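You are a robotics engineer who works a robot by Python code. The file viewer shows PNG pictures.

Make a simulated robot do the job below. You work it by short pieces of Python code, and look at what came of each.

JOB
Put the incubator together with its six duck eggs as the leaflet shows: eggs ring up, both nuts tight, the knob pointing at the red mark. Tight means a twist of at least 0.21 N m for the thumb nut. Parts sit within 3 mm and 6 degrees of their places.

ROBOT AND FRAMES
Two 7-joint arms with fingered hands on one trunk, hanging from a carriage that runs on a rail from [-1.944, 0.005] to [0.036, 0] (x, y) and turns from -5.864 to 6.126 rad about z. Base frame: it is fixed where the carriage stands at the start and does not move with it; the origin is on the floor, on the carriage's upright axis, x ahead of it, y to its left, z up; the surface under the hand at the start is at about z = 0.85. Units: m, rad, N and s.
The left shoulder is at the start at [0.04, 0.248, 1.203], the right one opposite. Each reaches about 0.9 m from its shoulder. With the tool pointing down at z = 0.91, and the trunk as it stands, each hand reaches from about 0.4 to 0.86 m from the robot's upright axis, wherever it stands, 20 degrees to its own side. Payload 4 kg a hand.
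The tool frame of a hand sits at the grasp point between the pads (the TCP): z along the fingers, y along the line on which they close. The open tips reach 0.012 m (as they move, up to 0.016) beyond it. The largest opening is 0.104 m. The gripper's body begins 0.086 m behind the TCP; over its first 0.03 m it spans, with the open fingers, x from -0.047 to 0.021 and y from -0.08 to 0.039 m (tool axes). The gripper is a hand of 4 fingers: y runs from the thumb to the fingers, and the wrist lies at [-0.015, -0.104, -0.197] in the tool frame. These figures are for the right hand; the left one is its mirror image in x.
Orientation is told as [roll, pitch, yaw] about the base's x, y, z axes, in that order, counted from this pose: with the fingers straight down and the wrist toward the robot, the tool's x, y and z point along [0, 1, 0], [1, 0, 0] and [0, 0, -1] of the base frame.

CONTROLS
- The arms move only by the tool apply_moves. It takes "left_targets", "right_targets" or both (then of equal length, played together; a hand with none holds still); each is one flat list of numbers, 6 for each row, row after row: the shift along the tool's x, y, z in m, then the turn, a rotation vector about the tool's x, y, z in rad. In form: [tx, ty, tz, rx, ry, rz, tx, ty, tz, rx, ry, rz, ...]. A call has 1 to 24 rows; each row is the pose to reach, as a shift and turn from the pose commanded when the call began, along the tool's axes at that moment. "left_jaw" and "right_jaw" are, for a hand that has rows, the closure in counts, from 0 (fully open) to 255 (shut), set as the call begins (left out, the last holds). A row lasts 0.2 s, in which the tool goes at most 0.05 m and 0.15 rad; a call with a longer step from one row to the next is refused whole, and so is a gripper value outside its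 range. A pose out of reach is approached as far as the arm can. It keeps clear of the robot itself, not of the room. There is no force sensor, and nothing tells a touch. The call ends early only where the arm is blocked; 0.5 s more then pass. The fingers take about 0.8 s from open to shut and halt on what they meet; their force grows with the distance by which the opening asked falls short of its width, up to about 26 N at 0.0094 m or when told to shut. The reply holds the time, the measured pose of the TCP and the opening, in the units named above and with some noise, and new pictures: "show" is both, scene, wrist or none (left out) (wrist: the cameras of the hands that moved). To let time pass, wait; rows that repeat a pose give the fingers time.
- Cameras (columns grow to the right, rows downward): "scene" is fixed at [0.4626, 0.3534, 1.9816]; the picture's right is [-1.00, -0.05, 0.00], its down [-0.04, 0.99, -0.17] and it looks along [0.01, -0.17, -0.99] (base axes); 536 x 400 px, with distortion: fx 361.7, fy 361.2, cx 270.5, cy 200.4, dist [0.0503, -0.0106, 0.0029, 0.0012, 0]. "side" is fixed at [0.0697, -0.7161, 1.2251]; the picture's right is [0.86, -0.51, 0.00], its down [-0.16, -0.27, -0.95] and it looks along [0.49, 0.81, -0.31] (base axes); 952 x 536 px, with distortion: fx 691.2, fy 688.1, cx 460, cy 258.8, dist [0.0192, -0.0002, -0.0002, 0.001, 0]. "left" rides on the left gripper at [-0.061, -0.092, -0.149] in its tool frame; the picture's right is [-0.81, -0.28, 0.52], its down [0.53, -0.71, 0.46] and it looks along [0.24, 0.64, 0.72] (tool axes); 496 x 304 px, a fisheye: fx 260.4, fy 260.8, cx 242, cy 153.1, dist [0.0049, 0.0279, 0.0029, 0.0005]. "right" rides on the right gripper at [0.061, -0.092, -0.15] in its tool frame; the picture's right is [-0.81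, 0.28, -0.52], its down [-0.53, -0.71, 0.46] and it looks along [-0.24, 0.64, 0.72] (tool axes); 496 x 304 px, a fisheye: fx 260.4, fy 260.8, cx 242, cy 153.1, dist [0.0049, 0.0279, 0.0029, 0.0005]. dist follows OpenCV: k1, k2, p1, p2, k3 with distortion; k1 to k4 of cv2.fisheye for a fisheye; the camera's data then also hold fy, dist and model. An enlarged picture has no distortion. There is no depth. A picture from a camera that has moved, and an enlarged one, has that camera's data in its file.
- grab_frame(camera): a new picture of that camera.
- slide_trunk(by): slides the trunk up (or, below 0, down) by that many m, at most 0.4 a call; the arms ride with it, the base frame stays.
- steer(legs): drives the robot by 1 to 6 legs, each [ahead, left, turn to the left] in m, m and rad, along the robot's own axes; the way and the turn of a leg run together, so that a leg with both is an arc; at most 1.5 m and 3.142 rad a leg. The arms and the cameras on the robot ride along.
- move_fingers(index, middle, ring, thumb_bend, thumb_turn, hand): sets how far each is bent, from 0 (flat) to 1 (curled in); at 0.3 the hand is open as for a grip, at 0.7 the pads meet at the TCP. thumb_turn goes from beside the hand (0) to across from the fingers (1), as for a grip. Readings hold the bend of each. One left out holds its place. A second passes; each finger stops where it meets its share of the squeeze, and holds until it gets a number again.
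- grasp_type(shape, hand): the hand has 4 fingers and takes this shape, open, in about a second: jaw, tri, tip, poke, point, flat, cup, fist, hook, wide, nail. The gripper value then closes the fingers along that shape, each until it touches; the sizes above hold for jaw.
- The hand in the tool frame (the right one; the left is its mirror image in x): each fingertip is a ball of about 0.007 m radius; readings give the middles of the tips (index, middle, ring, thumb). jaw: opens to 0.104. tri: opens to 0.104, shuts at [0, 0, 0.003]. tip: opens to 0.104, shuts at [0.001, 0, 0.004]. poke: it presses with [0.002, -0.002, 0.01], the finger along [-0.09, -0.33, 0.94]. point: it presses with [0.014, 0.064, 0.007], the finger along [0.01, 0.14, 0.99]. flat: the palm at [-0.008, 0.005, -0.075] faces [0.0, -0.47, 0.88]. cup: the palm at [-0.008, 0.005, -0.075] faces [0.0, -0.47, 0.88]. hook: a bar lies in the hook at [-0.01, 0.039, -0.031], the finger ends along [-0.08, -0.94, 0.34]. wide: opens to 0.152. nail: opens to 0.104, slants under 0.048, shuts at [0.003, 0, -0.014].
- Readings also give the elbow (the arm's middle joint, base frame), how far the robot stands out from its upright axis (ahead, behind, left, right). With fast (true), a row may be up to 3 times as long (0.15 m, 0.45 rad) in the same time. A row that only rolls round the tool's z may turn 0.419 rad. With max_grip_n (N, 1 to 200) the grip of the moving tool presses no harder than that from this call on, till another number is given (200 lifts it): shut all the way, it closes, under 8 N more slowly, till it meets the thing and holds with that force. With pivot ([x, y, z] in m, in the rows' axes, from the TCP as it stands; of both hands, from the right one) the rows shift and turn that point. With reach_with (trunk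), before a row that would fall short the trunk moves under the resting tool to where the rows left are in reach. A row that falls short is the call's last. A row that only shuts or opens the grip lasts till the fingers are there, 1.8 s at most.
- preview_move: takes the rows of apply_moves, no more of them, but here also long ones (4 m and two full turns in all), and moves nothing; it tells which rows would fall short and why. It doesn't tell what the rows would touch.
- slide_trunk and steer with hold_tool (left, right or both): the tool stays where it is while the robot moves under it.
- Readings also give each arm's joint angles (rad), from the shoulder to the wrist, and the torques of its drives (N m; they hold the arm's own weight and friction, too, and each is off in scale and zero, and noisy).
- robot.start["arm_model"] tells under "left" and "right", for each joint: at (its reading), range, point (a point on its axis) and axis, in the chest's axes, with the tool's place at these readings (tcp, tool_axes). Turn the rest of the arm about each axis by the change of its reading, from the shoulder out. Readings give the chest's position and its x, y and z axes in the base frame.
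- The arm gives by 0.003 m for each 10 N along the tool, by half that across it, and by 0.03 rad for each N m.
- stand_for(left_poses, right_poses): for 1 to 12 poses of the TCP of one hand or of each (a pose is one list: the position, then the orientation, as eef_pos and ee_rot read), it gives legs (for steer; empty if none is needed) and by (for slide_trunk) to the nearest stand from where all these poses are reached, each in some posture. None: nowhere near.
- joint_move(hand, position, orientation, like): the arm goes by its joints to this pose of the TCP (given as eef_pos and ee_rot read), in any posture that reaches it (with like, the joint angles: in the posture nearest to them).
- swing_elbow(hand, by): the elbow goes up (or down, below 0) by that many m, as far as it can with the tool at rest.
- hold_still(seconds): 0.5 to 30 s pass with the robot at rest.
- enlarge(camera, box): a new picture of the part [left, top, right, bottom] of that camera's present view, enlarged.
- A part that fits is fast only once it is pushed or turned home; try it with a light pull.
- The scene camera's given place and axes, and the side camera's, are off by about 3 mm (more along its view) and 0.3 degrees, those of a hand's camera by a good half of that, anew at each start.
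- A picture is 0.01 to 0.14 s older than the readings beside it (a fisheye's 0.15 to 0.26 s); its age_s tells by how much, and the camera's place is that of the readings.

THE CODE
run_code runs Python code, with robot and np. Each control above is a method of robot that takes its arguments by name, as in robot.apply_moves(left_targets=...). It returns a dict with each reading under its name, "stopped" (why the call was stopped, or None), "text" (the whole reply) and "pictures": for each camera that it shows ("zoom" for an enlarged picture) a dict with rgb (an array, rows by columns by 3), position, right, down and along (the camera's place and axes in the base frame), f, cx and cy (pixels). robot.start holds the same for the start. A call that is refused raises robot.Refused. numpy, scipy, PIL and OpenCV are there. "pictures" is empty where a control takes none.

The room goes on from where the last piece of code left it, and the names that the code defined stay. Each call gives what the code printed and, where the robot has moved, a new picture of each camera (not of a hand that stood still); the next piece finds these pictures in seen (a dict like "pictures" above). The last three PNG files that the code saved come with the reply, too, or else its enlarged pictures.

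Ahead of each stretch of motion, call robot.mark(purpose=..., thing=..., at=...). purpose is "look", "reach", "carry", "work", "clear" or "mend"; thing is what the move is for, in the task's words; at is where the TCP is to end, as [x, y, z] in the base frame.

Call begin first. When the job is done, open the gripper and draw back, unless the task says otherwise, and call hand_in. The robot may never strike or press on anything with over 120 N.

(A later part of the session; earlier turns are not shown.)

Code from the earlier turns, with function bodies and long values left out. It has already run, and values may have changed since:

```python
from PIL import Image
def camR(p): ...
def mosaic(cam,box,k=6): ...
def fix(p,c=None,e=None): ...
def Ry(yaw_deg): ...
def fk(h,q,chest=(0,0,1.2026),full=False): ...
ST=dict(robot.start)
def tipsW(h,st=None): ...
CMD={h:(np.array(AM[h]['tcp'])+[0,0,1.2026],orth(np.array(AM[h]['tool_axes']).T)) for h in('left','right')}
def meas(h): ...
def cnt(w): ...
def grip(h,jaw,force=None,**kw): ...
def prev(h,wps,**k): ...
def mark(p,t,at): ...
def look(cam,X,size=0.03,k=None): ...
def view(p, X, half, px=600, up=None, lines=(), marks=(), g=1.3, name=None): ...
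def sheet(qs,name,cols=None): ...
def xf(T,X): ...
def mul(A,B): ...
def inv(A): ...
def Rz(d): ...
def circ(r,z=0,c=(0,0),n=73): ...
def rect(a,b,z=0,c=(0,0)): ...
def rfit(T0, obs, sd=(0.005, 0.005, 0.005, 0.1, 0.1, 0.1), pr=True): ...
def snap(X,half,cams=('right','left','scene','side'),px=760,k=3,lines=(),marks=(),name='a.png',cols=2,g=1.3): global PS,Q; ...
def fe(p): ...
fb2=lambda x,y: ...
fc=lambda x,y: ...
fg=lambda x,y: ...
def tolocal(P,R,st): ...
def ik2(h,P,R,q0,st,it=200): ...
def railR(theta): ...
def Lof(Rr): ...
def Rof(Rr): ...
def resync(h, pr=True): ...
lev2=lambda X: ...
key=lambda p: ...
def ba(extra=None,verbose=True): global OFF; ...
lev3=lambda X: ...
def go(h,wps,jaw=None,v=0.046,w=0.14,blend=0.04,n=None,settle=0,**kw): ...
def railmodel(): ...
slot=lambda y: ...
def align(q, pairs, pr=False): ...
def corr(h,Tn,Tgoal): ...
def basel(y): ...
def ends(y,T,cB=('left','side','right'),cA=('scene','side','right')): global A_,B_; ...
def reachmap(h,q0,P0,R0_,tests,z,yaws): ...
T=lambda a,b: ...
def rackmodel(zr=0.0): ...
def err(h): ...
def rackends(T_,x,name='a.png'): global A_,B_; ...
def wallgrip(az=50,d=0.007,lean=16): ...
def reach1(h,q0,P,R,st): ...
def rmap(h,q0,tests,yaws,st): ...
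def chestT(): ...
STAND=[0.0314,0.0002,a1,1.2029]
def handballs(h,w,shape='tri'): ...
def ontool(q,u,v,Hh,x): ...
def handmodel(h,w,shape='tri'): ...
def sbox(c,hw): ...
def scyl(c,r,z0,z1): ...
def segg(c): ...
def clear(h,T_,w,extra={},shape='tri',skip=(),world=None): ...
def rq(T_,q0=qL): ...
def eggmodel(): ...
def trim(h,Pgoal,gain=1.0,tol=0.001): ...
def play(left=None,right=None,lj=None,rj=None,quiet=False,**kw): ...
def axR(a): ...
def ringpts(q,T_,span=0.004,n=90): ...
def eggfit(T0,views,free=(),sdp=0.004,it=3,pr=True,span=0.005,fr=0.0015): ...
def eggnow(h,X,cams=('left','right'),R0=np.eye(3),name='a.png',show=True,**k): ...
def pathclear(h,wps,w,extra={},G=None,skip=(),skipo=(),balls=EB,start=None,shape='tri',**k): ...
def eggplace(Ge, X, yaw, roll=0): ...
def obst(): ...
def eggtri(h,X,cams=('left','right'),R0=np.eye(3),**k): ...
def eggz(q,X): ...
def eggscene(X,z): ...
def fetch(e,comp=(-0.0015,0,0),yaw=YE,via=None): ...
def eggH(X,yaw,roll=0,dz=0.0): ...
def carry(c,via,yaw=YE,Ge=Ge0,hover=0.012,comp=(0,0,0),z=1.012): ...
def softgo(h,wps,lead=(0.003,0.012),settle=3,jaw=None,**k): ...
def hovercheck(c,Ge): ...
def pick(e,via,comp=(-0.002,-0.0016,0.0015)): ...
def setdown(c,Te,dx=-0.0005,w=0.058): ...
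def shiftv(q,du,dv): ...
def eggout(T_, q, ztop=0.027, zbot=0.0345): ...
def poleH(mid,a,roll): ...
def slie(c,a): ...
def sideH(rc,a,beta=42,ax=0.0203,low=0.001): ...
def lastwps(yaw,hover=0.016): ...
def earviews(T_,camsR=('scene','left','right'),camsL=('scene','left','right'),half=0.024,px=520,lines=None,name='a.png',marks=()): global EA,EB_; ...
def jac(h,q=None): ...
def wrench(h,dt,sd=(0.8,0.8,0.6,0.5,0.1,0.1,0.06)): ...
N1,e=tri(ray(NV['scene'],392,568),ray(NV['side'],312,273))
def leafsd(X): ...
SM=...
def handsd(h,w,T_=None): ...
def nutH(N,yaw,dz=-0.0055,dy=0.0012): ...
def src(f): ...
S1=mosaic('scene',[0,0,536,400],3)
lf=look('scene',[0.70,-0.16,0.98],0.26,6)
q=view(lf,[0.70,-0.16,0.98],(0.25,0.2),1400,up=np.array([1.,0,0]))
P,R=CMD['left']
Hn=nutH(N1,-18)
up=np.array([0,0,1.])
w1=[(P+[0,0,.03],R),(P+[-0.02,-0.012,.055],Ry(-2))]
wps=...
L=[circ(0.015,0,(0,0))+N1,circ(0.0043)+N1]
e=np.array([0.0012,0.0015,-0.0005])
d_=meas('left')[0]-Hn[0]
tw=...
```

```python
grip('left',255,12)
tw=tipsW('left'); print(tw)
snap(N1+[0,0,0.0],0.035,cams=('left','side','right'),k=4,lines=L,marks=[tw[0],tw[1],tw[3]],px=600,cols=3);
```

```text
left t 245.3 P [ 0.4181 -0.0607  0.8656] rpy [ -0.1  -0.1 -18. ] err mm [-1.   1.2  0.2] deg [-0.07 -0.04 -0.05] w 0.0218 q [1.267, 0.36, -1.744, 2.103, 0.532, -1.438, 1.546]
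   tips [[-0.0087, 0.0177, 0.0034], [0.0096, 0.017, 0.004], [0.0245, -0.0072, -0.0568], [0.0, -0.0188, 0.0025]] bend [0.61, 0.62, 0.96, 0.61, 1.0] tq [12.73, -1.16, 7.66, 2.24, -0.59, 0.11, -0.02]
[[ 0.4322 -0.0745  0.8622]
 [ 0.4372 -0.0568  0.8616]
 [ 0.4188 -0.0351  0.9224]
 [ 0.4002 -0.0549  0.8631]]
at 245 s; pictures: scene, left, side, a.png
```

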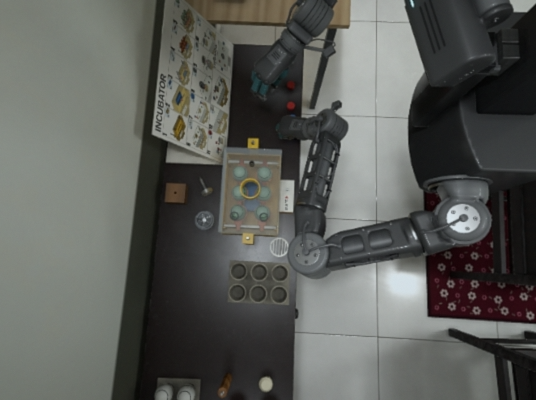

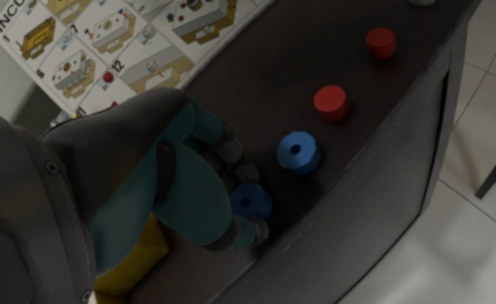

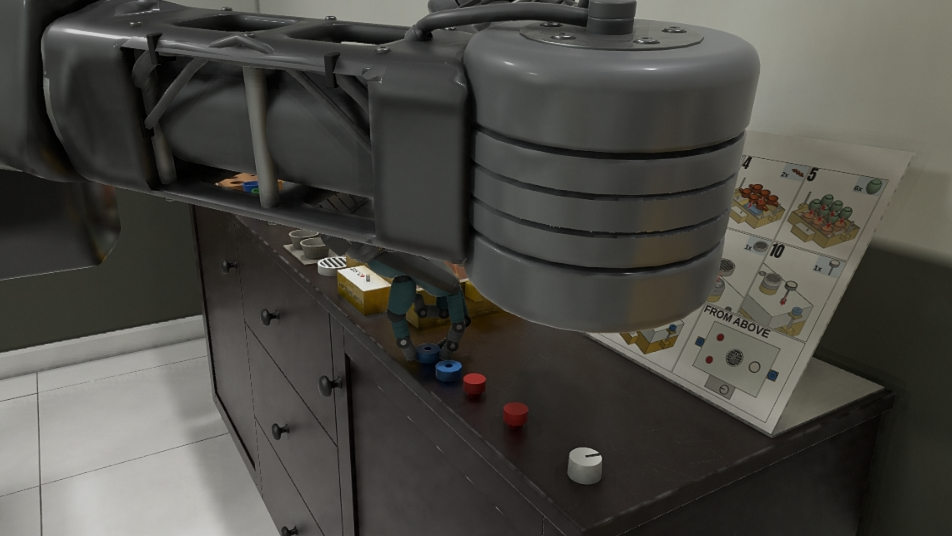

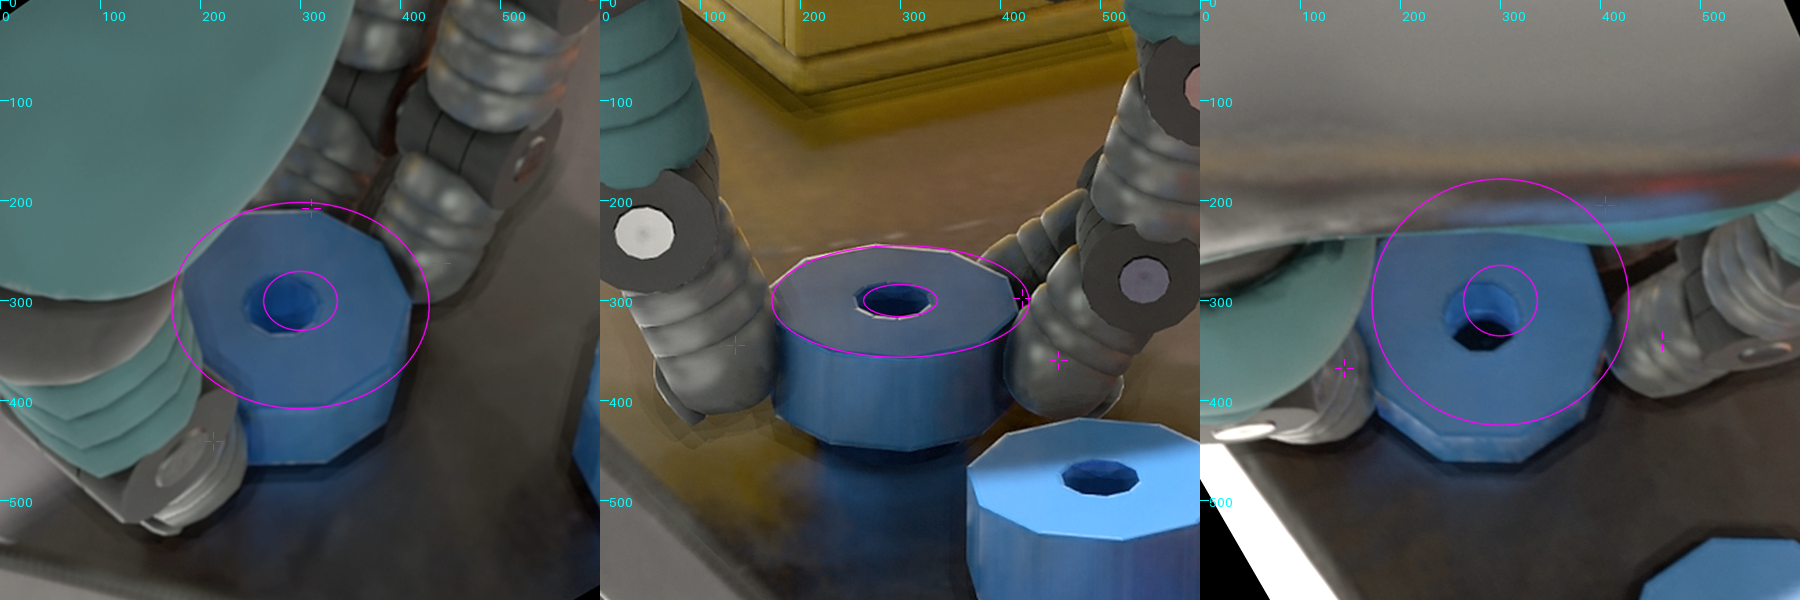

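```python
SL=np.array([0.5353,0.2896,0.978]); SR=np.array([0.5346,0.0095,0.978])
P,R=CMD['left']
y0=108
Hh=(SL+[0,0,0.0156+0.008],Ry(y0))
wps=[(P+[0,0,0.06],R),(np.array([0.43,0.03,1.02]),Ry(10)),(np.array([0.52,0.26,1.04]),Ry(95)),(Hh[0]+[0,0,0.015],Hh[1]),Hh]
NB=np.array([[0,0,0.006,0.016]])
pathclear('left',wps,0.022,extra={'rh':handsd('right',0.0155),'nut2':SM['nut2']},G=(np.zeros(3),np.eye(3)),balls=NB,skip=('table',),skipo=('table',),blend=0.04)
q=ST['left_joint angles']
for y in (-18,10,60,95,108,118,90,60,30,0,-30,-60,-90,-120,-140,-150):
    Pp=Hh[0] if y!=-18 else P
    q,e=reach1('left',q,Pp,Ry(y),STAND)
    p_,r_,pts,ax=fk('left',q,(0,0,STAND[3]),True)
    print(y,round(e*1000,1),np.round(q,2),np.round(pts[3]+[STAND[0],0,0],2),np.round(pts[5]+[STAND[0],0,0],2))
print([j['range'] for j in robot.start['arm_model']['left']['joints']] if 'joints' in robot.start['arm_model']['left'] else robot.start['arm_model']['left'])
prev('left',wps)
```

```text
clear hand (14.3, 'nut2', 0) load (1.6, 'studL', 55) of 56
-18 0.0 [ 1.27  0.35 -1.74  2.09  0.54 -1.44  1.54] [0.37 0.33 1.1 ] [ 0.32 -0.02  1.06]
10 0.1 [ 1.52  1.27 -1.53  2.2   0.96 -1.3   1.19] [0.2  0.55 1.2 ] [0.43 0.29 1.2 ]
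60 0.1 [ 1.51  0.98 -1.52  2.06  0.97 -1.91  2.02] [0.28 0.5  1.19] [0.47 0.21 1.2 ]
95 0.0 [ 1.81  0.79 -1.87  1.82  1.39 -1.98  2.61] [0.32 0.46 1.25] [0.53 0.18 1.2 ]
108 0.0 [ 1.87  0.73 -1.96  1.73  1.55 -1.97  2.8 ] [0.32 0.44 1.27] [0.55 0.18 1.2 ]
118 0.0 [ 1.88  0.7  -1.98  1.65  1.66 -1.98  2.93] [0.33 0.44 1.27] [0.57 0.19 1.2 ]
90 0.0 [ 1.93  0.78 -2.02  1.86  1.42 -1.87  2.56] [0.31 0.46 1.28] [0.52 0.18 1.2 ]
60 0.0 [ 2.    0.92 -2.07  2.06  1.18 -1.67  2.15] [0.28 0.49 1.28] [0.47 0.21 1.2 ]
30 0.1 [ 2.05  1.1  -2.11  2.19  1.02 -1.39  1.67] [0.23 0.53 1.27] [0.44 0.25 1.2 ]
0 0.0 [ 2.08  1.27 -2.13  2.19  1.08 -1.05  1.06] [0.18 0.55 1.25] [0.43 0.3  1.2 ]
-30 0.0 [ 2.08  1.33 -2.14  2.08  1.49 -0.82  0.25] [0.17 0.56 1.24] [0.45 0.35 1.2 ]
-60 0.0 [ 2.    1.27 -2.08  1.89  2.02 -0.89 -0.62] [0.19 0.55 1.24] [0.5  0.39 1.2 ]
-90 0.0 [ 1.9   1.13 -2.    1.66  2.31 -1.17 -1.25] [0.23 0.53 1.24] [0.55 0.39 1.2 ]
-120 0.1 [ 1.83  0.96 -1.95  1.47  2.38 -1.49 -1.71] [0.28 0.5  1.25] [0.6  0.37 1.2 ]
-140 0.0 [ 1.81  0.86 -1.94  1.37  2.35 -1.68 -1.99] [0.3  0.47 1.25] [0.63 0.34 1.2 ]
-150 0.0 [ 1.8   0.81 -1.94  1.34  2.32 -1.76 -2.12] [0.31 0.46 1.25] [0.63 0.33 1.2 ]
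{'at': [-0.18902, 1.26065, 0.77178, 2.09701, 1.34914, -1.59977, 0.29793], 'range': [[-1.15192, 2.96706], [-0.40143, 2.56563], [-2.56563, 2.56563], [0.03491, 2.51327], [-2.86234, 2.86234], [-2.00713, 2.00713], [-3.00197, 3.00197]], 'point': [[0.04, 0.1765, 0.0], [0.04, 0.2483, 0.0], [0.0344, 0.341, -0.0292], [0.0469, 0.5638, -0.0813], [0.142, 0.5593, -0.014], [0.3202, 0.489, 0.1289], [0.3533, 0.489, 0.085]], 'axis': [[0.0, -1.0, 0.0], [0.9822, 0.0, -0.188], [0.0574, -0.9523, 0.2998], [0.5567, -0.2188, -0.8014], [-0.7454, 0.2942, -0.5982], [-0.2353, -0.9557, -0.1768], [-0.6018, 0.0004, 0.7986]], 'slides': [False, False, False, False, False, False, False], 'tcp': [0.4246, 0.474, -0.0683], 'tool_axes': [[0.0009, 1.0, 0.0001], [1.0, -0.0009, 0.0], [0.0, 0.0001, -1.0]]}
19 every row is in reach
left fingertips at the last pose, as now bent (base frame): [[0.538, 0.309, 0.998], [0.522, 0.303, 0.998], [0.514, 0.275, 1.059], [0.541, 0.272, 0.999]]
at 245 s; pictures: scene, side
```

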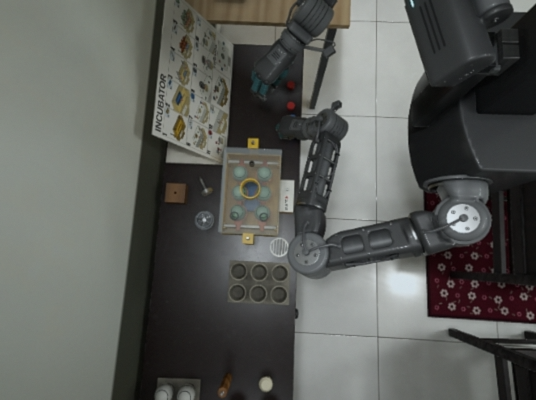

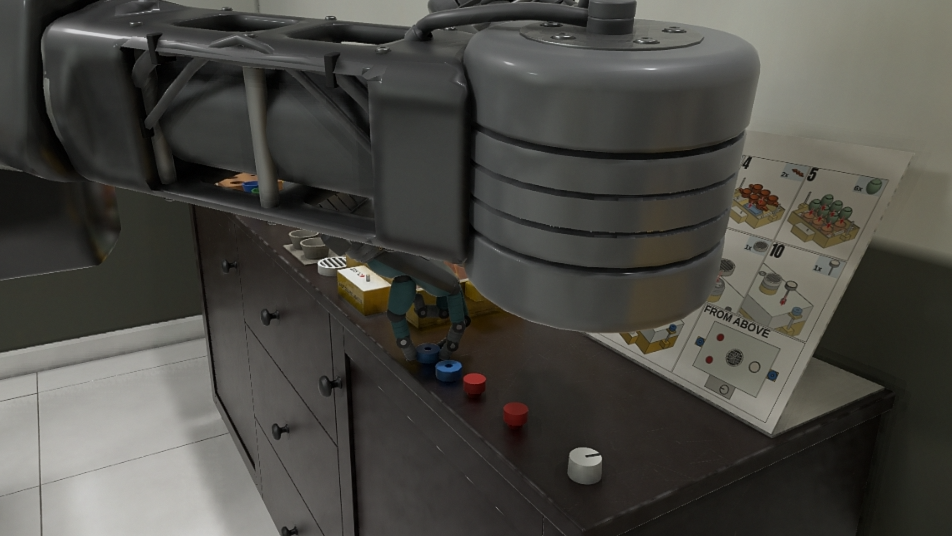

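```python
y0=45
Hh=(SL+[0,0,0.0156+0.009],Ry(y0))
wps=[(P+[0,0,0.06],R),(np.array([0.43,0.03,1.02]),Ry(0)),(np.array([0.52,0.26,1.04]),Ry(40)),(Hh[0]+[0,0,0.015],Hh[1]),Hh]
mark('carry','thumb nut',SL+[0,0,0.012])
softgo('left',wps,blend=0.04)
STUDL=[circ(0.004)+SL,rect(.015,.015)+[SL[0],SL[1],0.9625]]
Pm,Rm=meas('left')
Nt=Pm+Rm@np.array([0,0,-0.001])
snap(SL+[0,0,0.01],0.035,cams=('left','right','scene','side'),k=6,lines=STUDL+[circ(.015)+Nt,circ(.0043)+Nt]);
```

```text
left t 249.0 P [0.5352 0.2881 1.0017] rpy [-0.1  0.  44.8] err mm [-0.1 -1.5 -0.9] deg [-0.04 -0.04 -0.19] w 0.0205 q [1.4, 1.065, -1.396, 2.14, 0.88, -1.789, 1.754]
   tips [[-0.0087, 0.0177, 0.0034], [0.0096, 0.017, 0.004], [0.0249, -0.004, -0.0661], [0.001, -0.018, 0.003]] bend [0.61, 0.63, 1.0, 0.62, 1.0] tq [12.68, 0.1, 7.67, 0.46, -0.61, -0.03, 0.01]
at 249 s; pictures: scene, left, side, a.png
```

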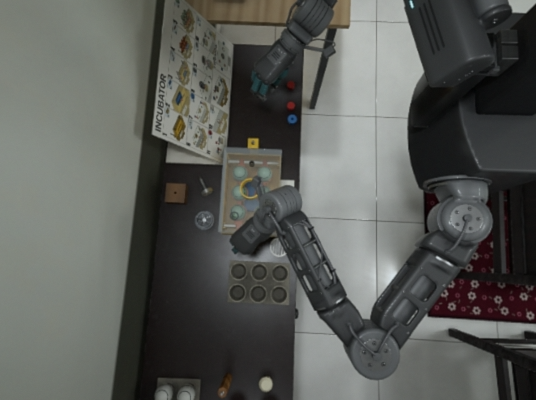

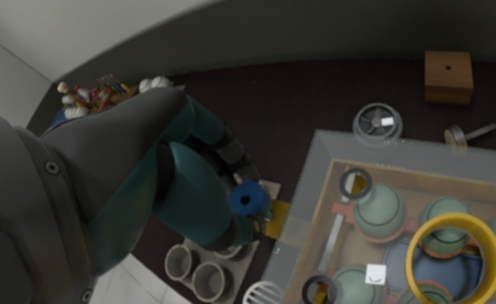

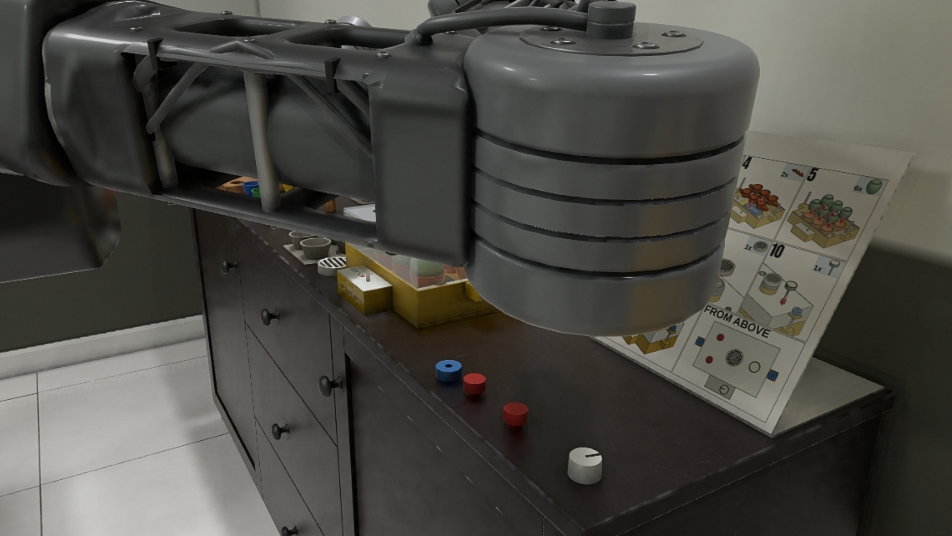

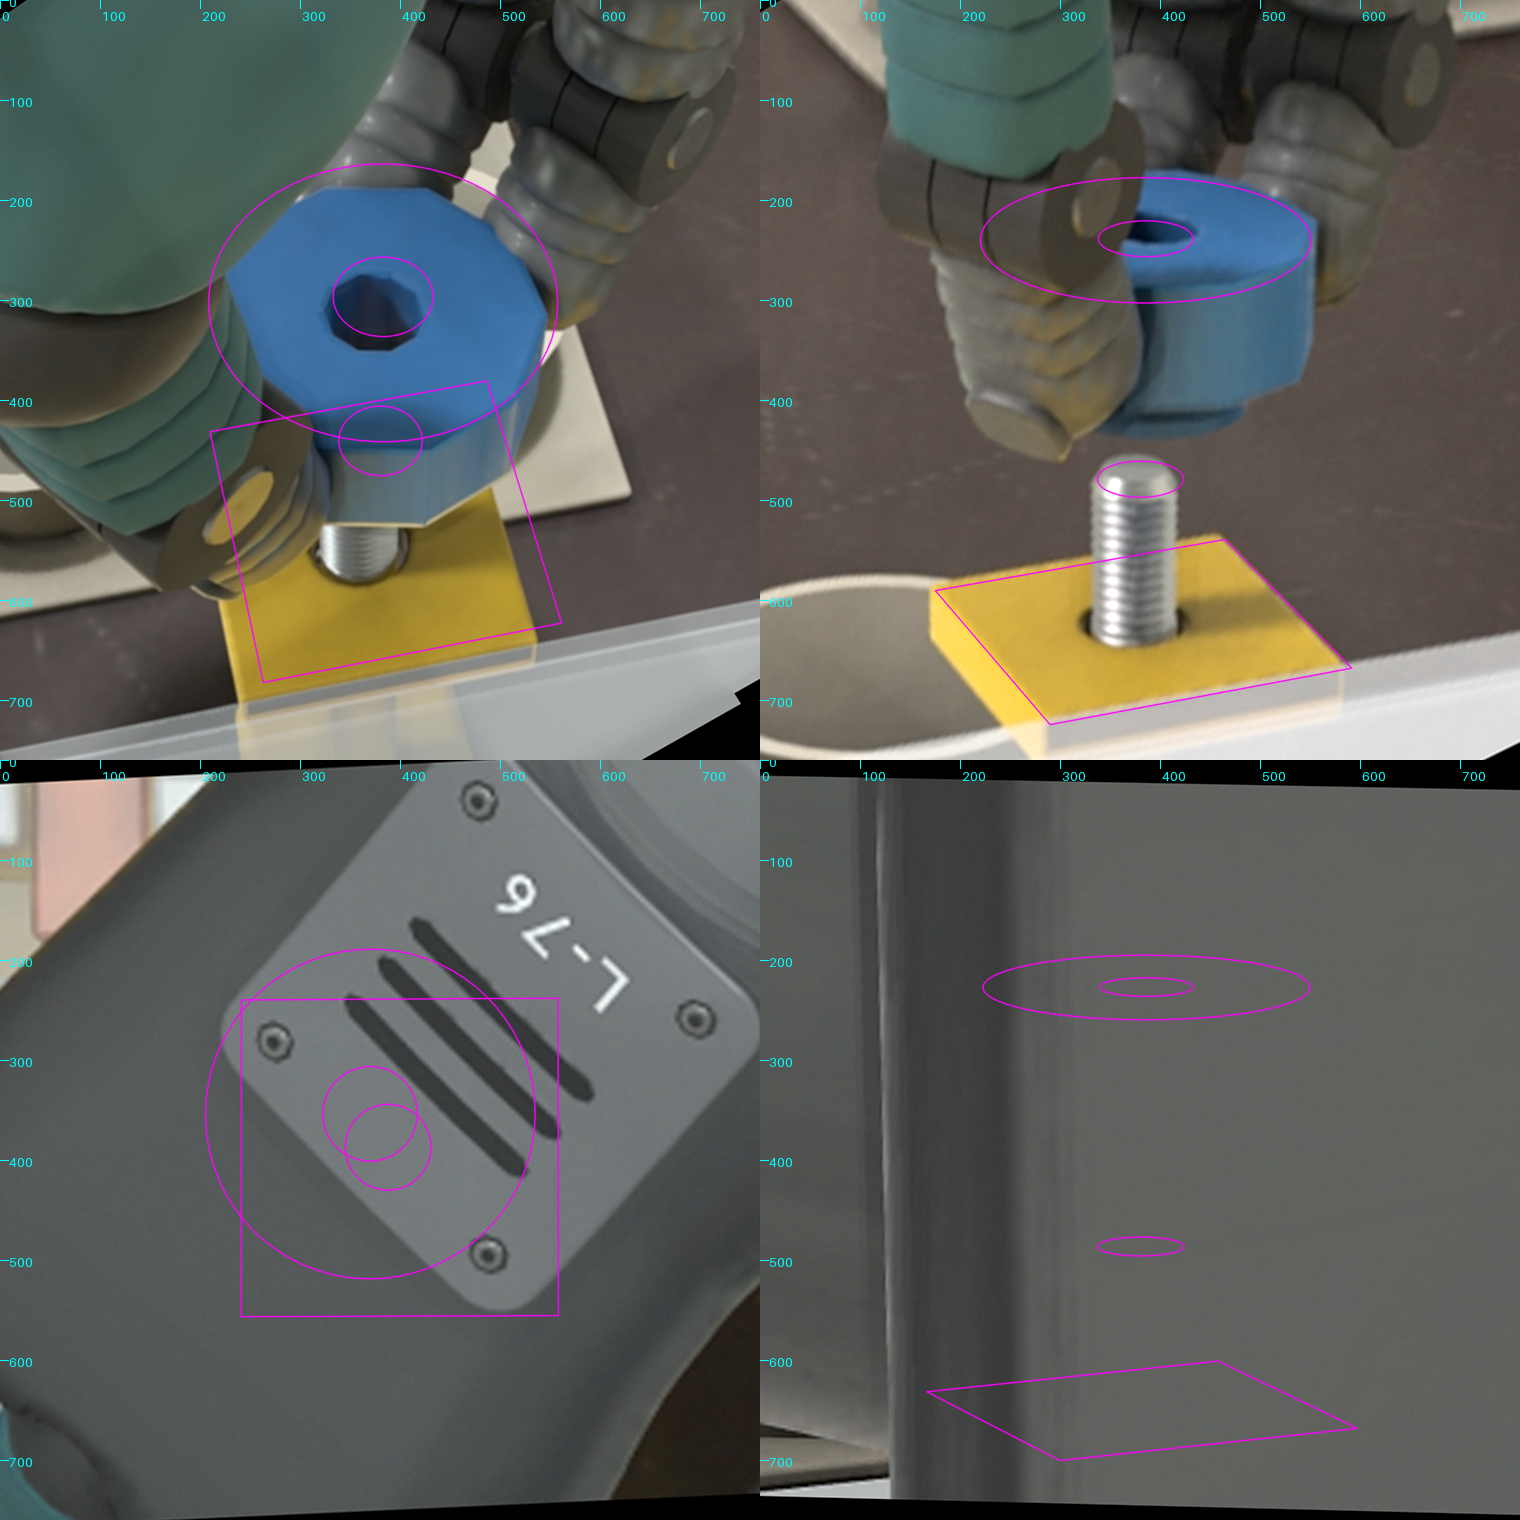

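```python
print(ST['time'], meas('left')[0])
QL0,QR0=Q['left'],Q['right']
E=lambda sx,sy,c=SL:np.array([c[0]+sx*.015,c[1]+sy*.015,0.9625])
qa=align(QL0,[(E(-1,-1),(243,703)),(E(1,-1),(536,640)),(np.array([SL[0],SL[1],.9625]),(359,550))],pr=True)
qb=align(QR0,[(E(-1,1),(170,584)),(E(1,1),(459,534)),(E(1,-1),(586,664)),(E(-1,-1),(285,720)),(SL,(374,471))],pr=True)
va=view(qa,Nt+[0,0,-.008],0.024,900,g=1.3); vb=view(qb,Nt+[0,0,-.010],0.024,900,g=1.3)
sheet([va,vb],'a.png')
```

```text
249.0 [0.5352 0.2881 1.0017]
left before [ 1.9 -2.1  2.5 -1.7  2.1 -2.6] after [-0.2  0.   0.3  0.4 -0.  -0.5]
right before [0.5 0.6 0.5 0.5 0.5 0.4 0.4 0.4 0.6 0.7] after [-0.   0.1  0.  -0.   0.  -0.1 -0.1 -0.1  0.1  0.2]
at 249 s; pictures: a.png
```

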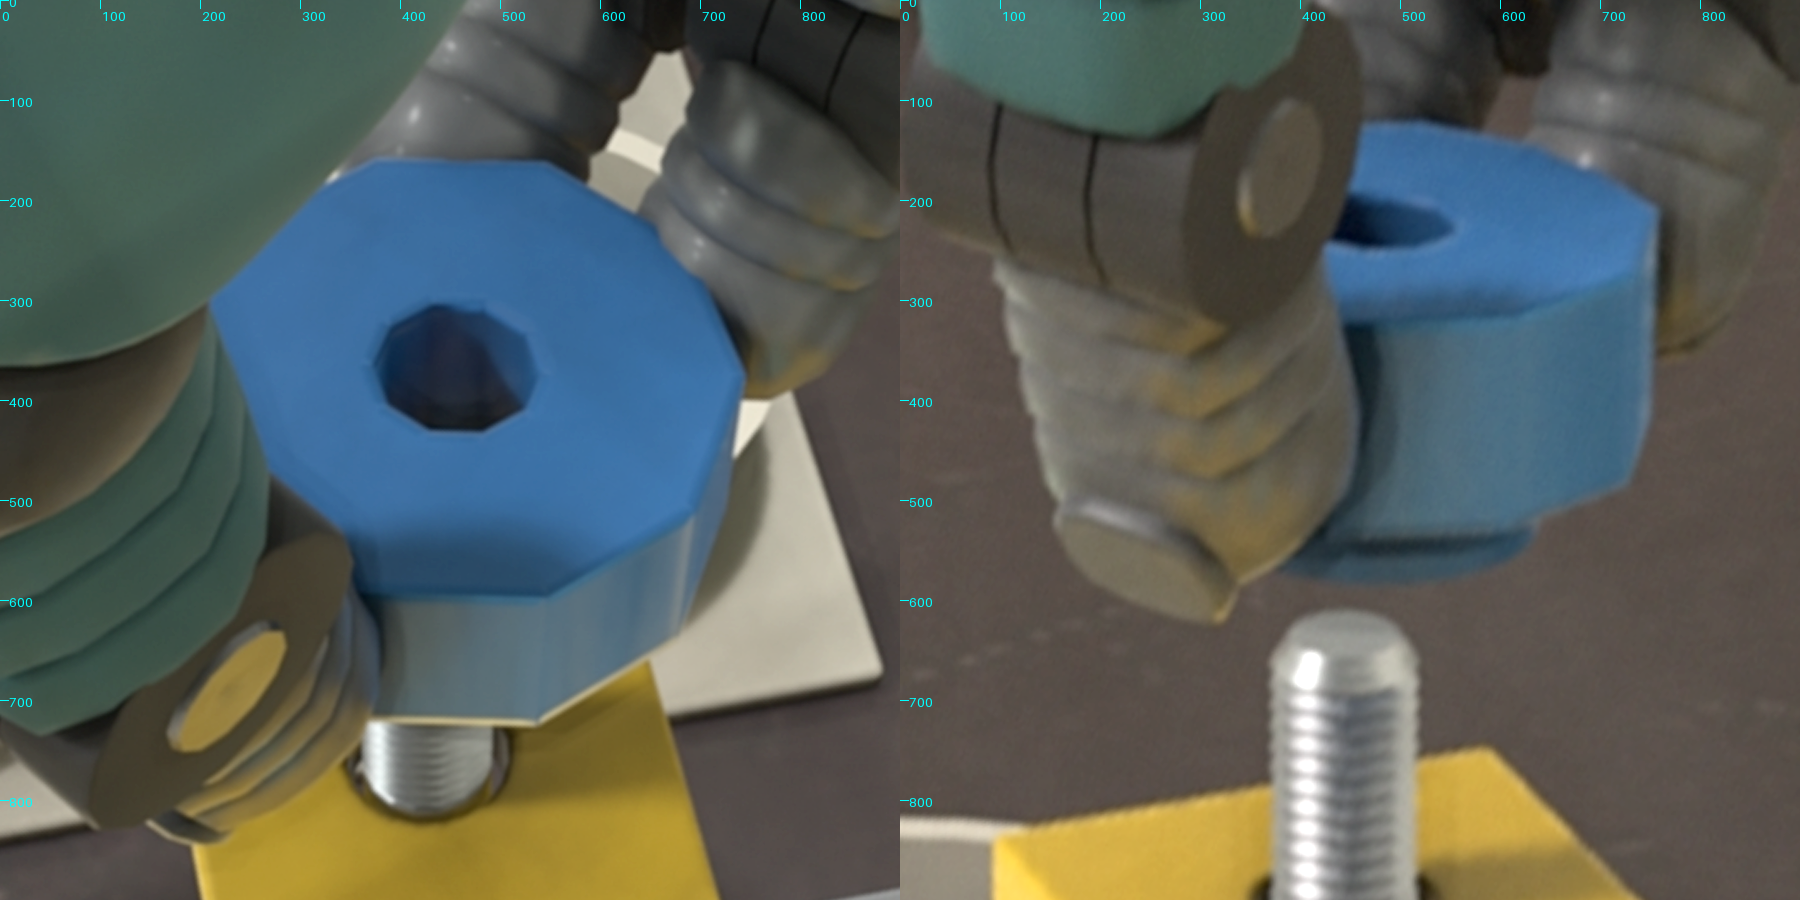

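```python
def ngon(r,z,n=10): return circ(r,z,n=n+1)
cor=lambda k,z=0,r=0.015:np.array([r*np.cos(np.radians(36*k)),r*np.sin(np.radians(36*k)),z])
NUTM=[ngon(.015,0),ngon(.015,-.012),ngon(.0043,0),circ(.008,-.016),np.array([[0,0,0],[0,0,-.04]])]
T0=(Nt,Rz(27))
obs=[(va,(547,597),cor(7)),(va,(695,512),cor(8)),(va,(744,378),cor(9)),(va,(548,162),cor(1)),(va,(378,160),cor(2)),(va,(210,300),cor(4)),(va,(456,368),np.zeros(3)),
     (va,(538,722),cor(7,-.012)),(va,(680,635),cor(8,-.012)),
     (vb,(757,210),cor(9)),(vb,(632,146),NUTM[0]),(vb,(515,121),NUTM[0]),(vb,(620,313),NUTM[0]),(vb,(480,322),NUTM[0]),(vb,(726,483),cor(8,-.012)),(vb,(556,228),NUTM[2]),(vb,(500,251),NUTM[2]),(vb,(480,198),NUTM[2])]
Tn=rfit(T0,obs)
print('axis',Tn[1][:,2],'bottom centre - stud',np.round((xf(Tn,[0,0,-.016])-SL)*1000,1))
Ls=[xf(Tn,m) for m in NUTM]+STUDL
sheet([view(qa,Nt+[0,0,-.008],0.024,900,g=1.3,lines=Ls),view(qb,Nt+[0,0,-.010],0.024,900,g=1.3,lines=Ls)],'a.png')
print('in hand',mul(inv(meas('left')),Tn)[0])
```

```text
fit [0.5353 0.2852 1.0069] rot [-0.3  2.3 21.1] res mm [ 0.  -0.2  0.5 -0.1  1.  -0.3  0.8 -0.7  0.5 -1.1 -2.3  1.8  0.4 -0.7 -0.2  0.3  0.2  0.6 -0.1  0.3  0.3  0.4  0.2  0.2 -0.4  0.4  0.3  0.1 -0.2]
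axis [0.0365 0.0189 0.9992] bottom centre - stud [-0.6 -4.7 12.9]
in hand [-0.0021 -0.002  -0.0052]
at 249 s; pictures: a.png
```

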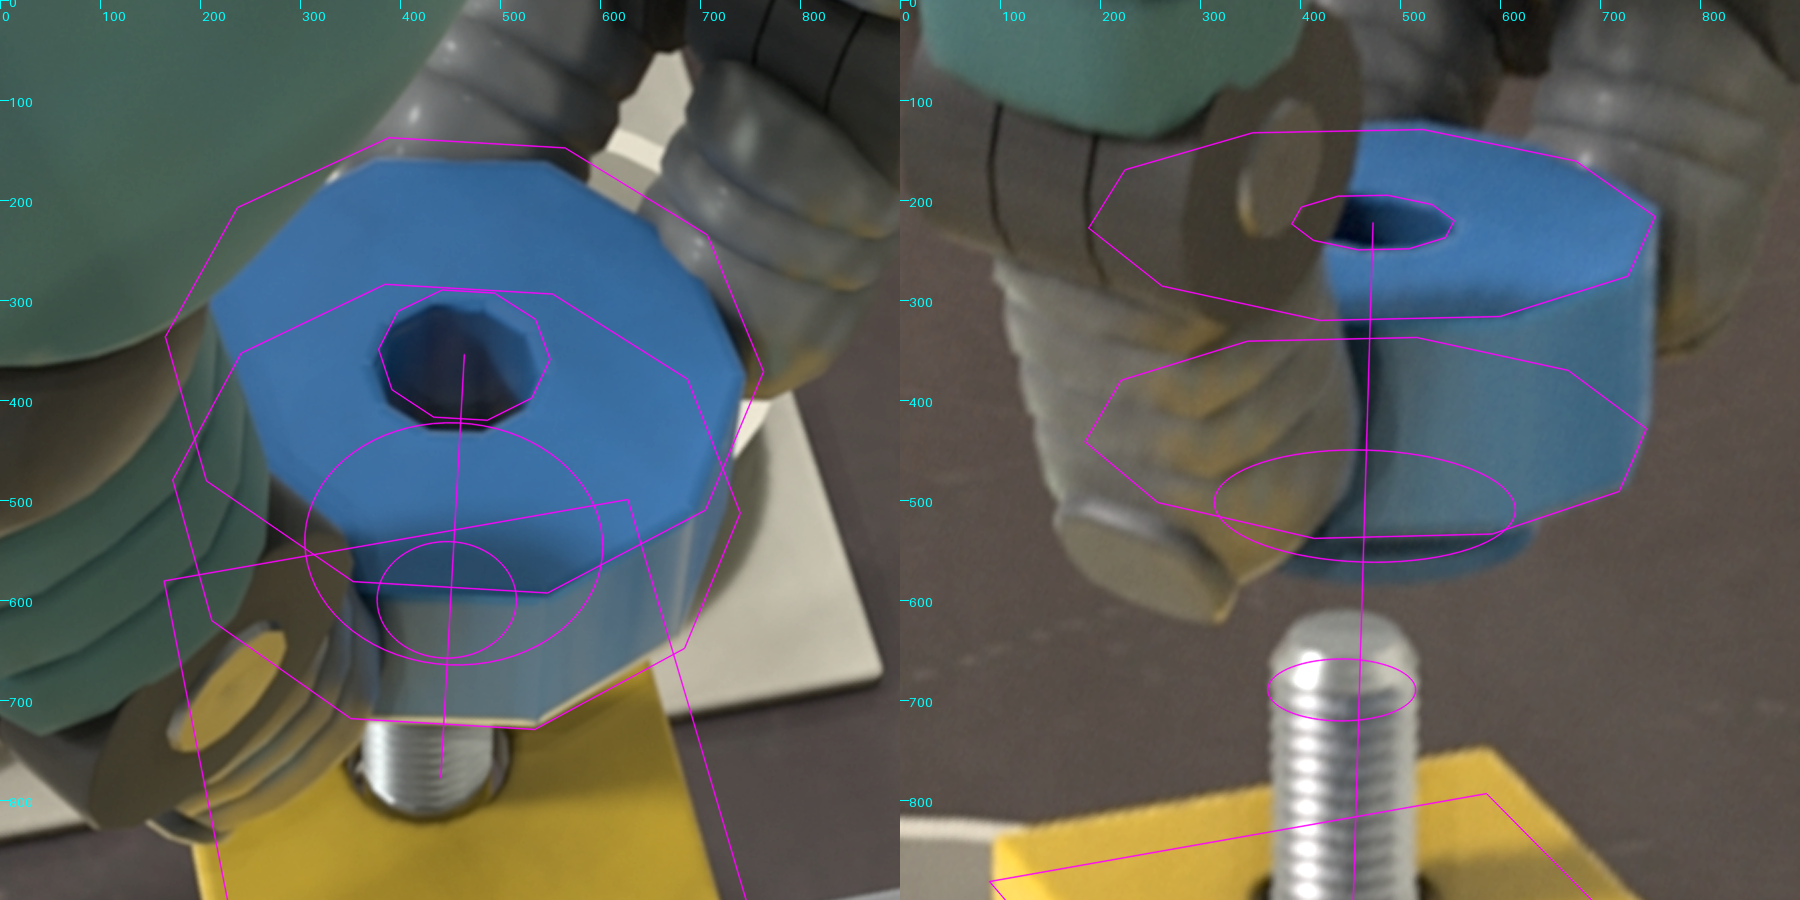

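```python
_fix0=fix
def fix(p,c=None,e=None):
    if 'img' in p: return p     # already a corrected view
    return _fix0(p,c,e)
# va,vb pixel picks -> keep the pixels, but drop the second correction
def refix(v,q):
    f2=_fix0(q); D=camR(q)@camR(f2).T; R=D@camR(v)
    return dict(v,position=q['position'],right=R[:,0],down=R[:,1],along=R[:,2])
va2,vb2=refix(va,qa),refix(vb,qb)
obs2=[((va2 if o[0] is va else vb2),)+o[1:] for o in obs if o[1]!=(210,300)]
Tn=rfit(T0,obs2)
print('axis',Tn[1][:,2],'bottom centre - stud',np.round((xf(Tn,[0,0,-.016])-SL)*1000,1))
Ls=[xf(Tn,m) for m in NUTM]+STUDL
sheet([view(qa,Nt+[0,0,-.008],0.024,900,g=1.3,lines=Ls),view(qb,Nt+[0,0,-.010],0.024,900,g=1.3,lines=Ls)],'a.png')
print('in hand',mul(inv(meas('left')),Tn)[0])
```

```text
fit [0.5369 0.2889 1.0026] rot [-0.   1.2 23. ] res mm [-0.  -0.1 -0.  -0.1  0.1 -0.2 -0.1  0.  -0.1 -0.1  0.1 -0.  -0.   0.1 -0.1  0.3 -0.  -0.  -0.1  0.1 -0.1 -0.1  0.2  0.1  0.1  0.  -0.2]
axis [0.0184 0.0084 0.9998] bottom centre - stud [ 1.3 -0.9  8.6]
in hand [-0.0006  0.0017 -0.0009]
at 249 s; pictures: a.png
```

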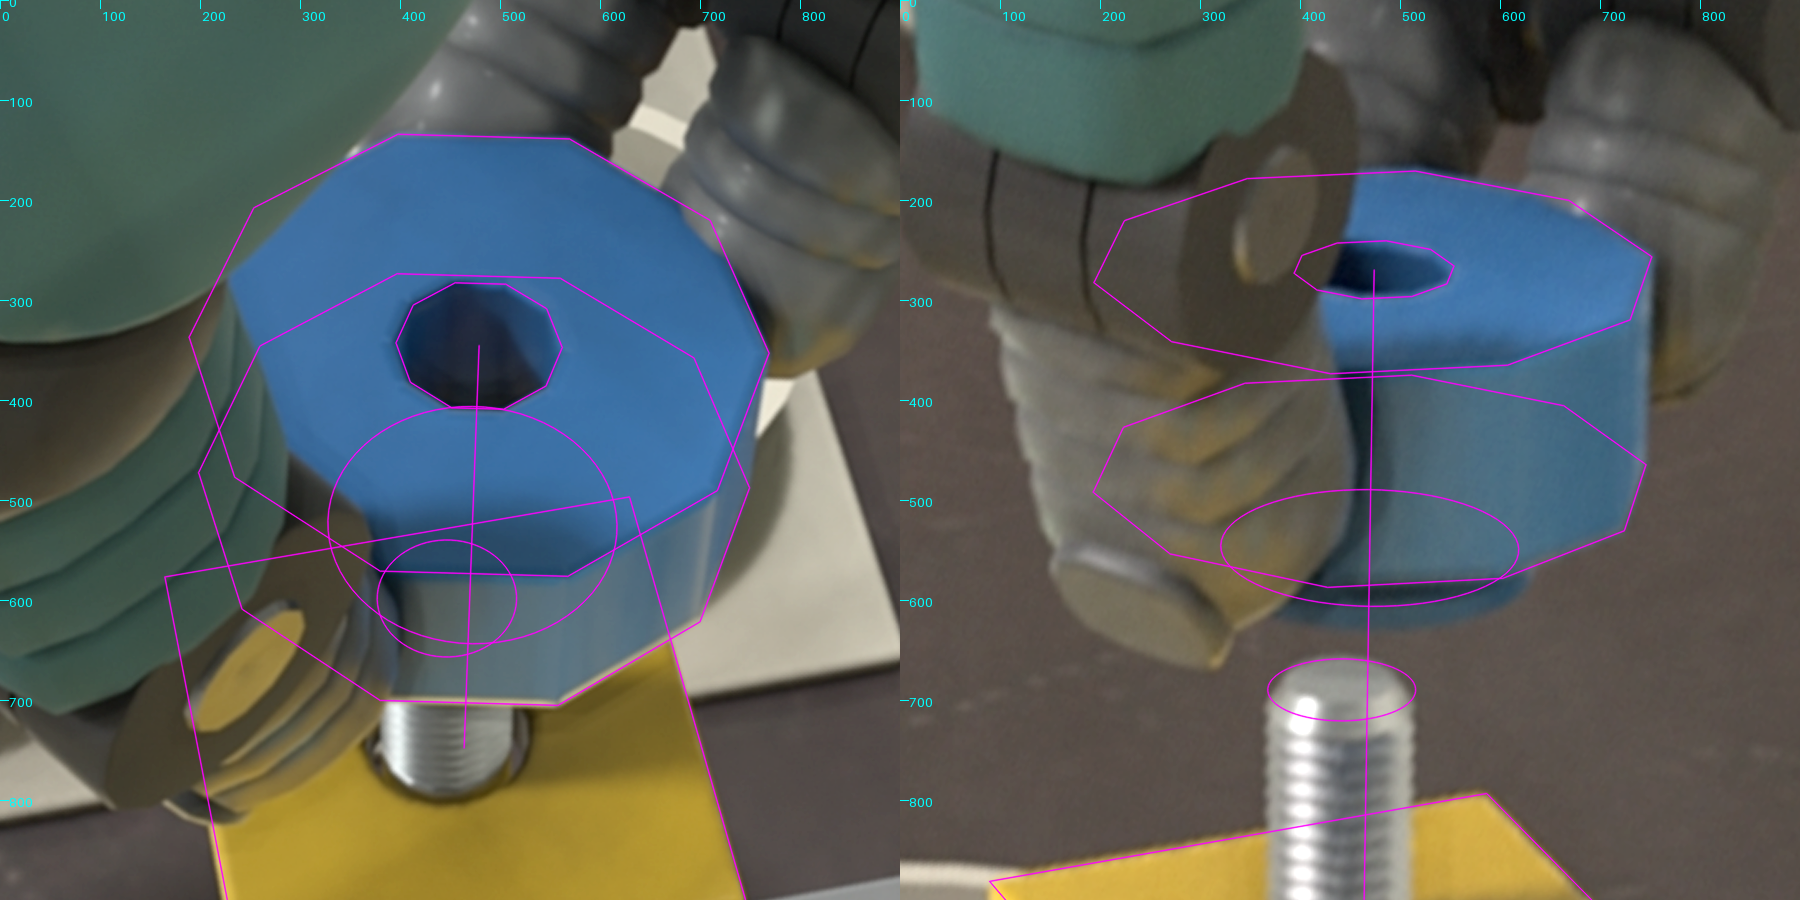

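```python
NUTM=[ngon(.015,0),ngon(.015,-.012),ngon(.0043,0),circ(.0085,-.017)]
GN=mul(inv(meas('left')),Tn)
Rfix=axR(Tn[1][:,2]).T
def goalnut(S,zb,Tn=Tn,Rfix=Rfix): return (np.array([S[0],S[1],S[2]+0.017+zb]),Rfix@Tn[1])
A1=corr('left',Tn,goalnut(SL,0.003)); A2=corr('left',Tn,goalnut(SL,-0.003))
tq0=np.array(ST['left_joint torques'])
play(left=[A1,((A1[0]+A2[0])/2,A1[1]),A2,A2,A2])
wrench('left',np.array(ST['left_joint torques'])-tq0)
Tn2=mul(meas('left'),GN); print('nut by readings',np.round((Tn2[0]-SL)*1000,1))
Ls=[xf(Tn2,m) for m in NUTM]+STUDL
snap(SL+[0,0,0.003],0.028,cams=('left','right'),k=6,px=900,lines=Ls);
```

```text
move mm [-1.6  0.7 -4.6] rpy [-0.4 -1.1 45. ]
move mm [ -1.6   0.7 -10.6] rpy [-0.4 -1.1 45. ]
left t 250.1 P [0.533  0.29   0.9917] rpy [-0.2 -1.2 44.8] err mm [-0.7 -0.3 -0.3] deg [ 0.21  0.04 -0.2 ] w 0.02 q [1.381, 1.072, -1.41, 2.155, 0.841, -1.777, 1.773]
   tips [[-0.0087, 0.0177, 0.0034], [0.0087, 0.0164, 0.0038], [0.0249, -0.004, -0.0661], [-0.0008, -0.0186, 0.0027]] bend [0.61, 0.63, 1.0, 0.62, 1.0] tq [12.24, 0.57, 7.65, 0.19, -0.66, 0.0, -0.05]
force on hand [-0.4 -1.2  0.6] moment at TCP [0.14 0.02 0.15] +- [1.95 1.89 1.35 0.39 0.41 0.27]
nut by readings [-0.6  1.2 14.6]
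at 250 s; pictures: scene, left, side, a.png
```

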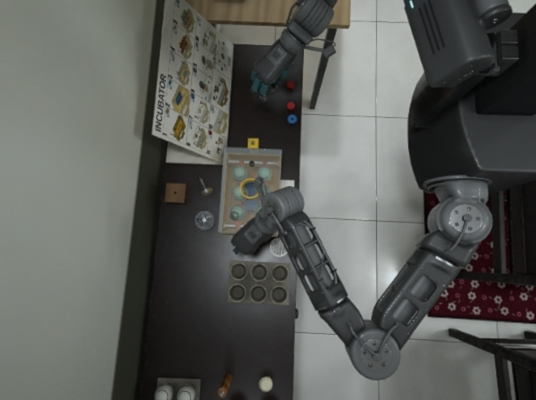

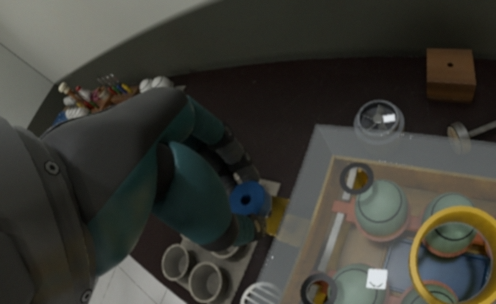

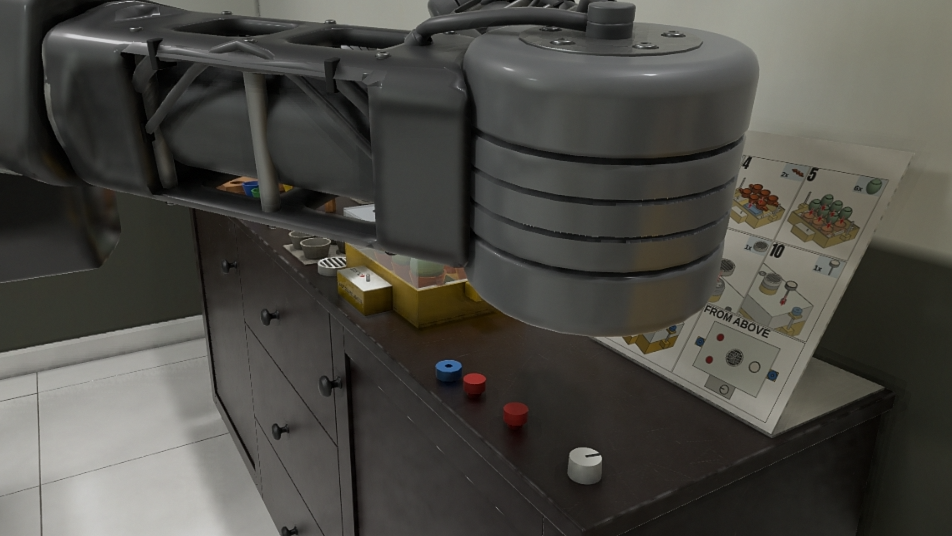

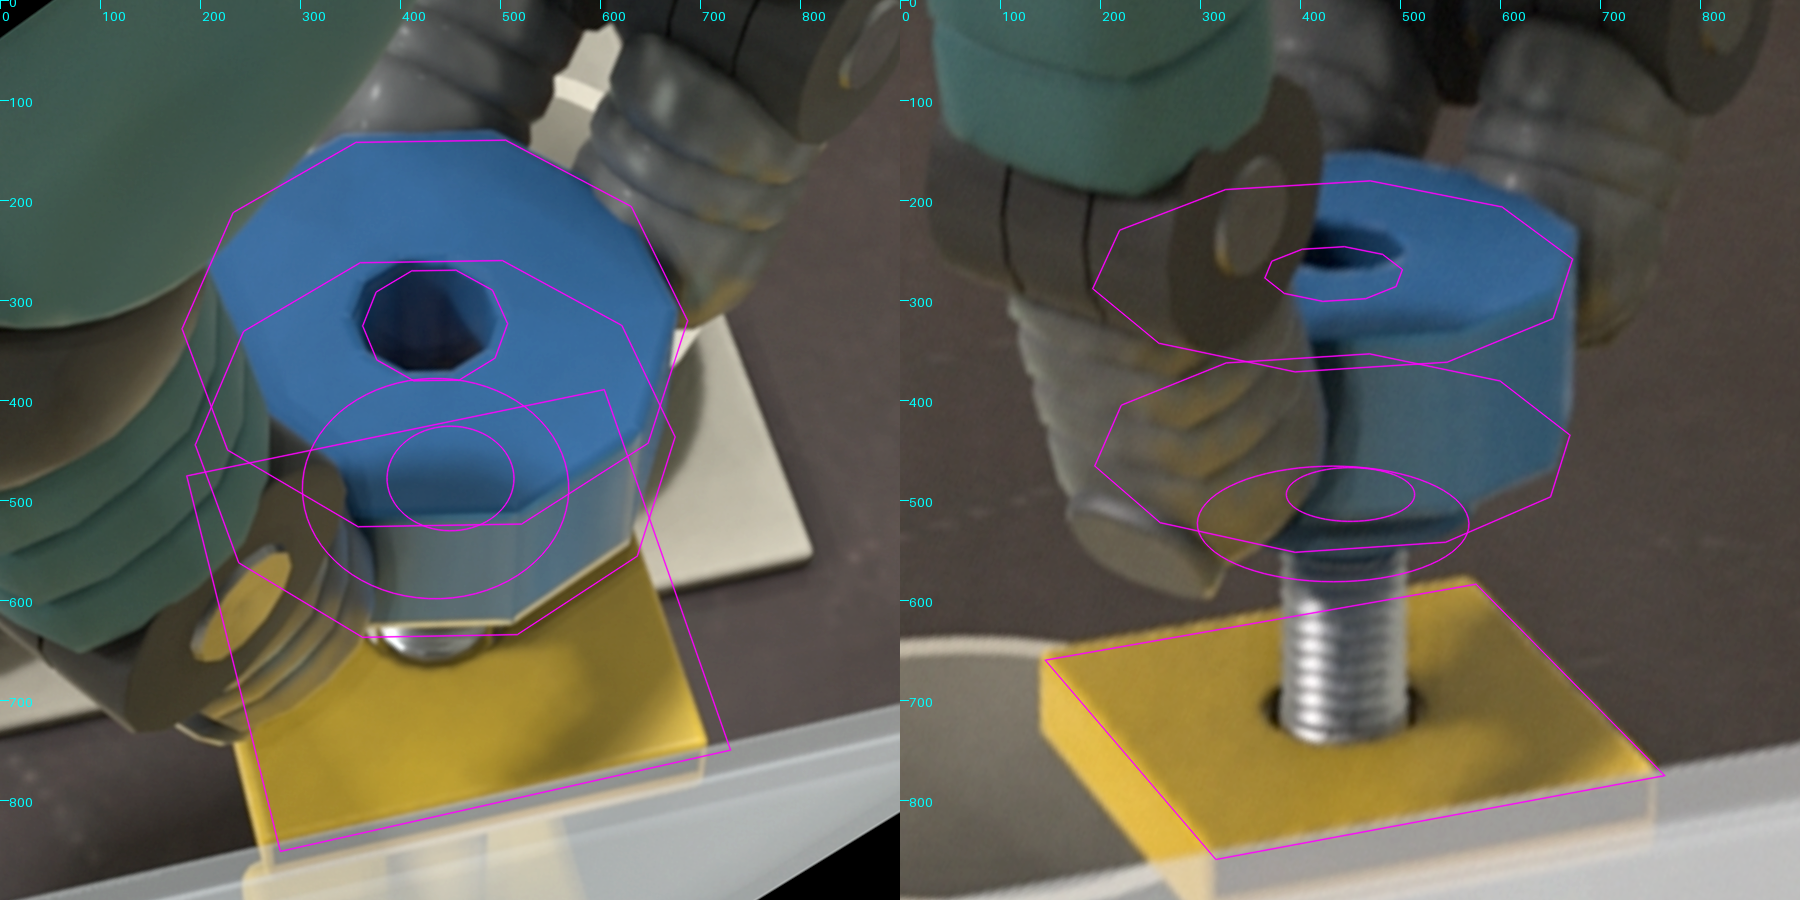

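```python
qa=align(Q['left'],[(E(-1,-1),(268,843)),(E(1,-1),(706,742))],pr=True)
qb=align(Q['right'],[(E(-1,1),(140,651)),(E(1,1),(570,576)),(E(1,-1),(754,768)),(E(-1,-1),(308,850))],pr=True)
obs=[(qa,(515,513),cor(7)),(qa,(630,442),cor(8)),(qa,(676,312),cor(9)),(qa,(495,131),cor(1)),(qa,(345,132),cor(2)),(qa,(425,316),np.zeros(3)),(qa,(513,622),cor(7,-.012)),(qa,(634,543),cor(8,-.012)),
 (qb,(678,230),cor(9)),(qb,(470,151),NUTM[0]),(qb,(555,331),NUTM[0]),(qb,(655,470),cor(8,-.012)),(qb,(503,247),NUTM[2]),(qb,(450,270),NUTM[2]),(qb,(440,222),NUTM[2])]
Tn3=rfit(Tn2,obs); print('bottom - stud',np.round((xf(Tn3,[0,0,-.017])-SL)*1000,1),'in hand',mul(inv(meas('left')),Tn3)[0])
Ls=[xf(Tn3,m) for m in NUTM]+STUDL
sheet([view(q_,SL+[0,0,0.003],0.028,900,lines=Ls) for q_ in (qa,qb)],'a.png')
```

```text
left before [0.8 0.5 1.5 0.5] after [-0.3 -0.   0.3  0. ]
right before [0.3 0.6 0.4 0.5 0.7 0.5 0.5 0.6] after [-0.1  0.  -0.1 -0.   0.2 -0.1  0.   0. ]
fit [0.5349 0.2896 0.9942] rot [ 0.1 -0.9 22.9] res mm [-0.3  0.2  0.5 -0.5  0.1 -0.1  0.  -0.1  0.   0.  -0.  -0.  -0.2  0.2 -0.2  0.2 -0.1 -0.   0.1 -0.1  0.1 -0.1 -0.  -0.2 -0.1]
bottom - stud [-0.2  0.2 -0.8] in hand [-0.0016  0.0011 -0.0025]
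at 250 s; pictures: a.png
```

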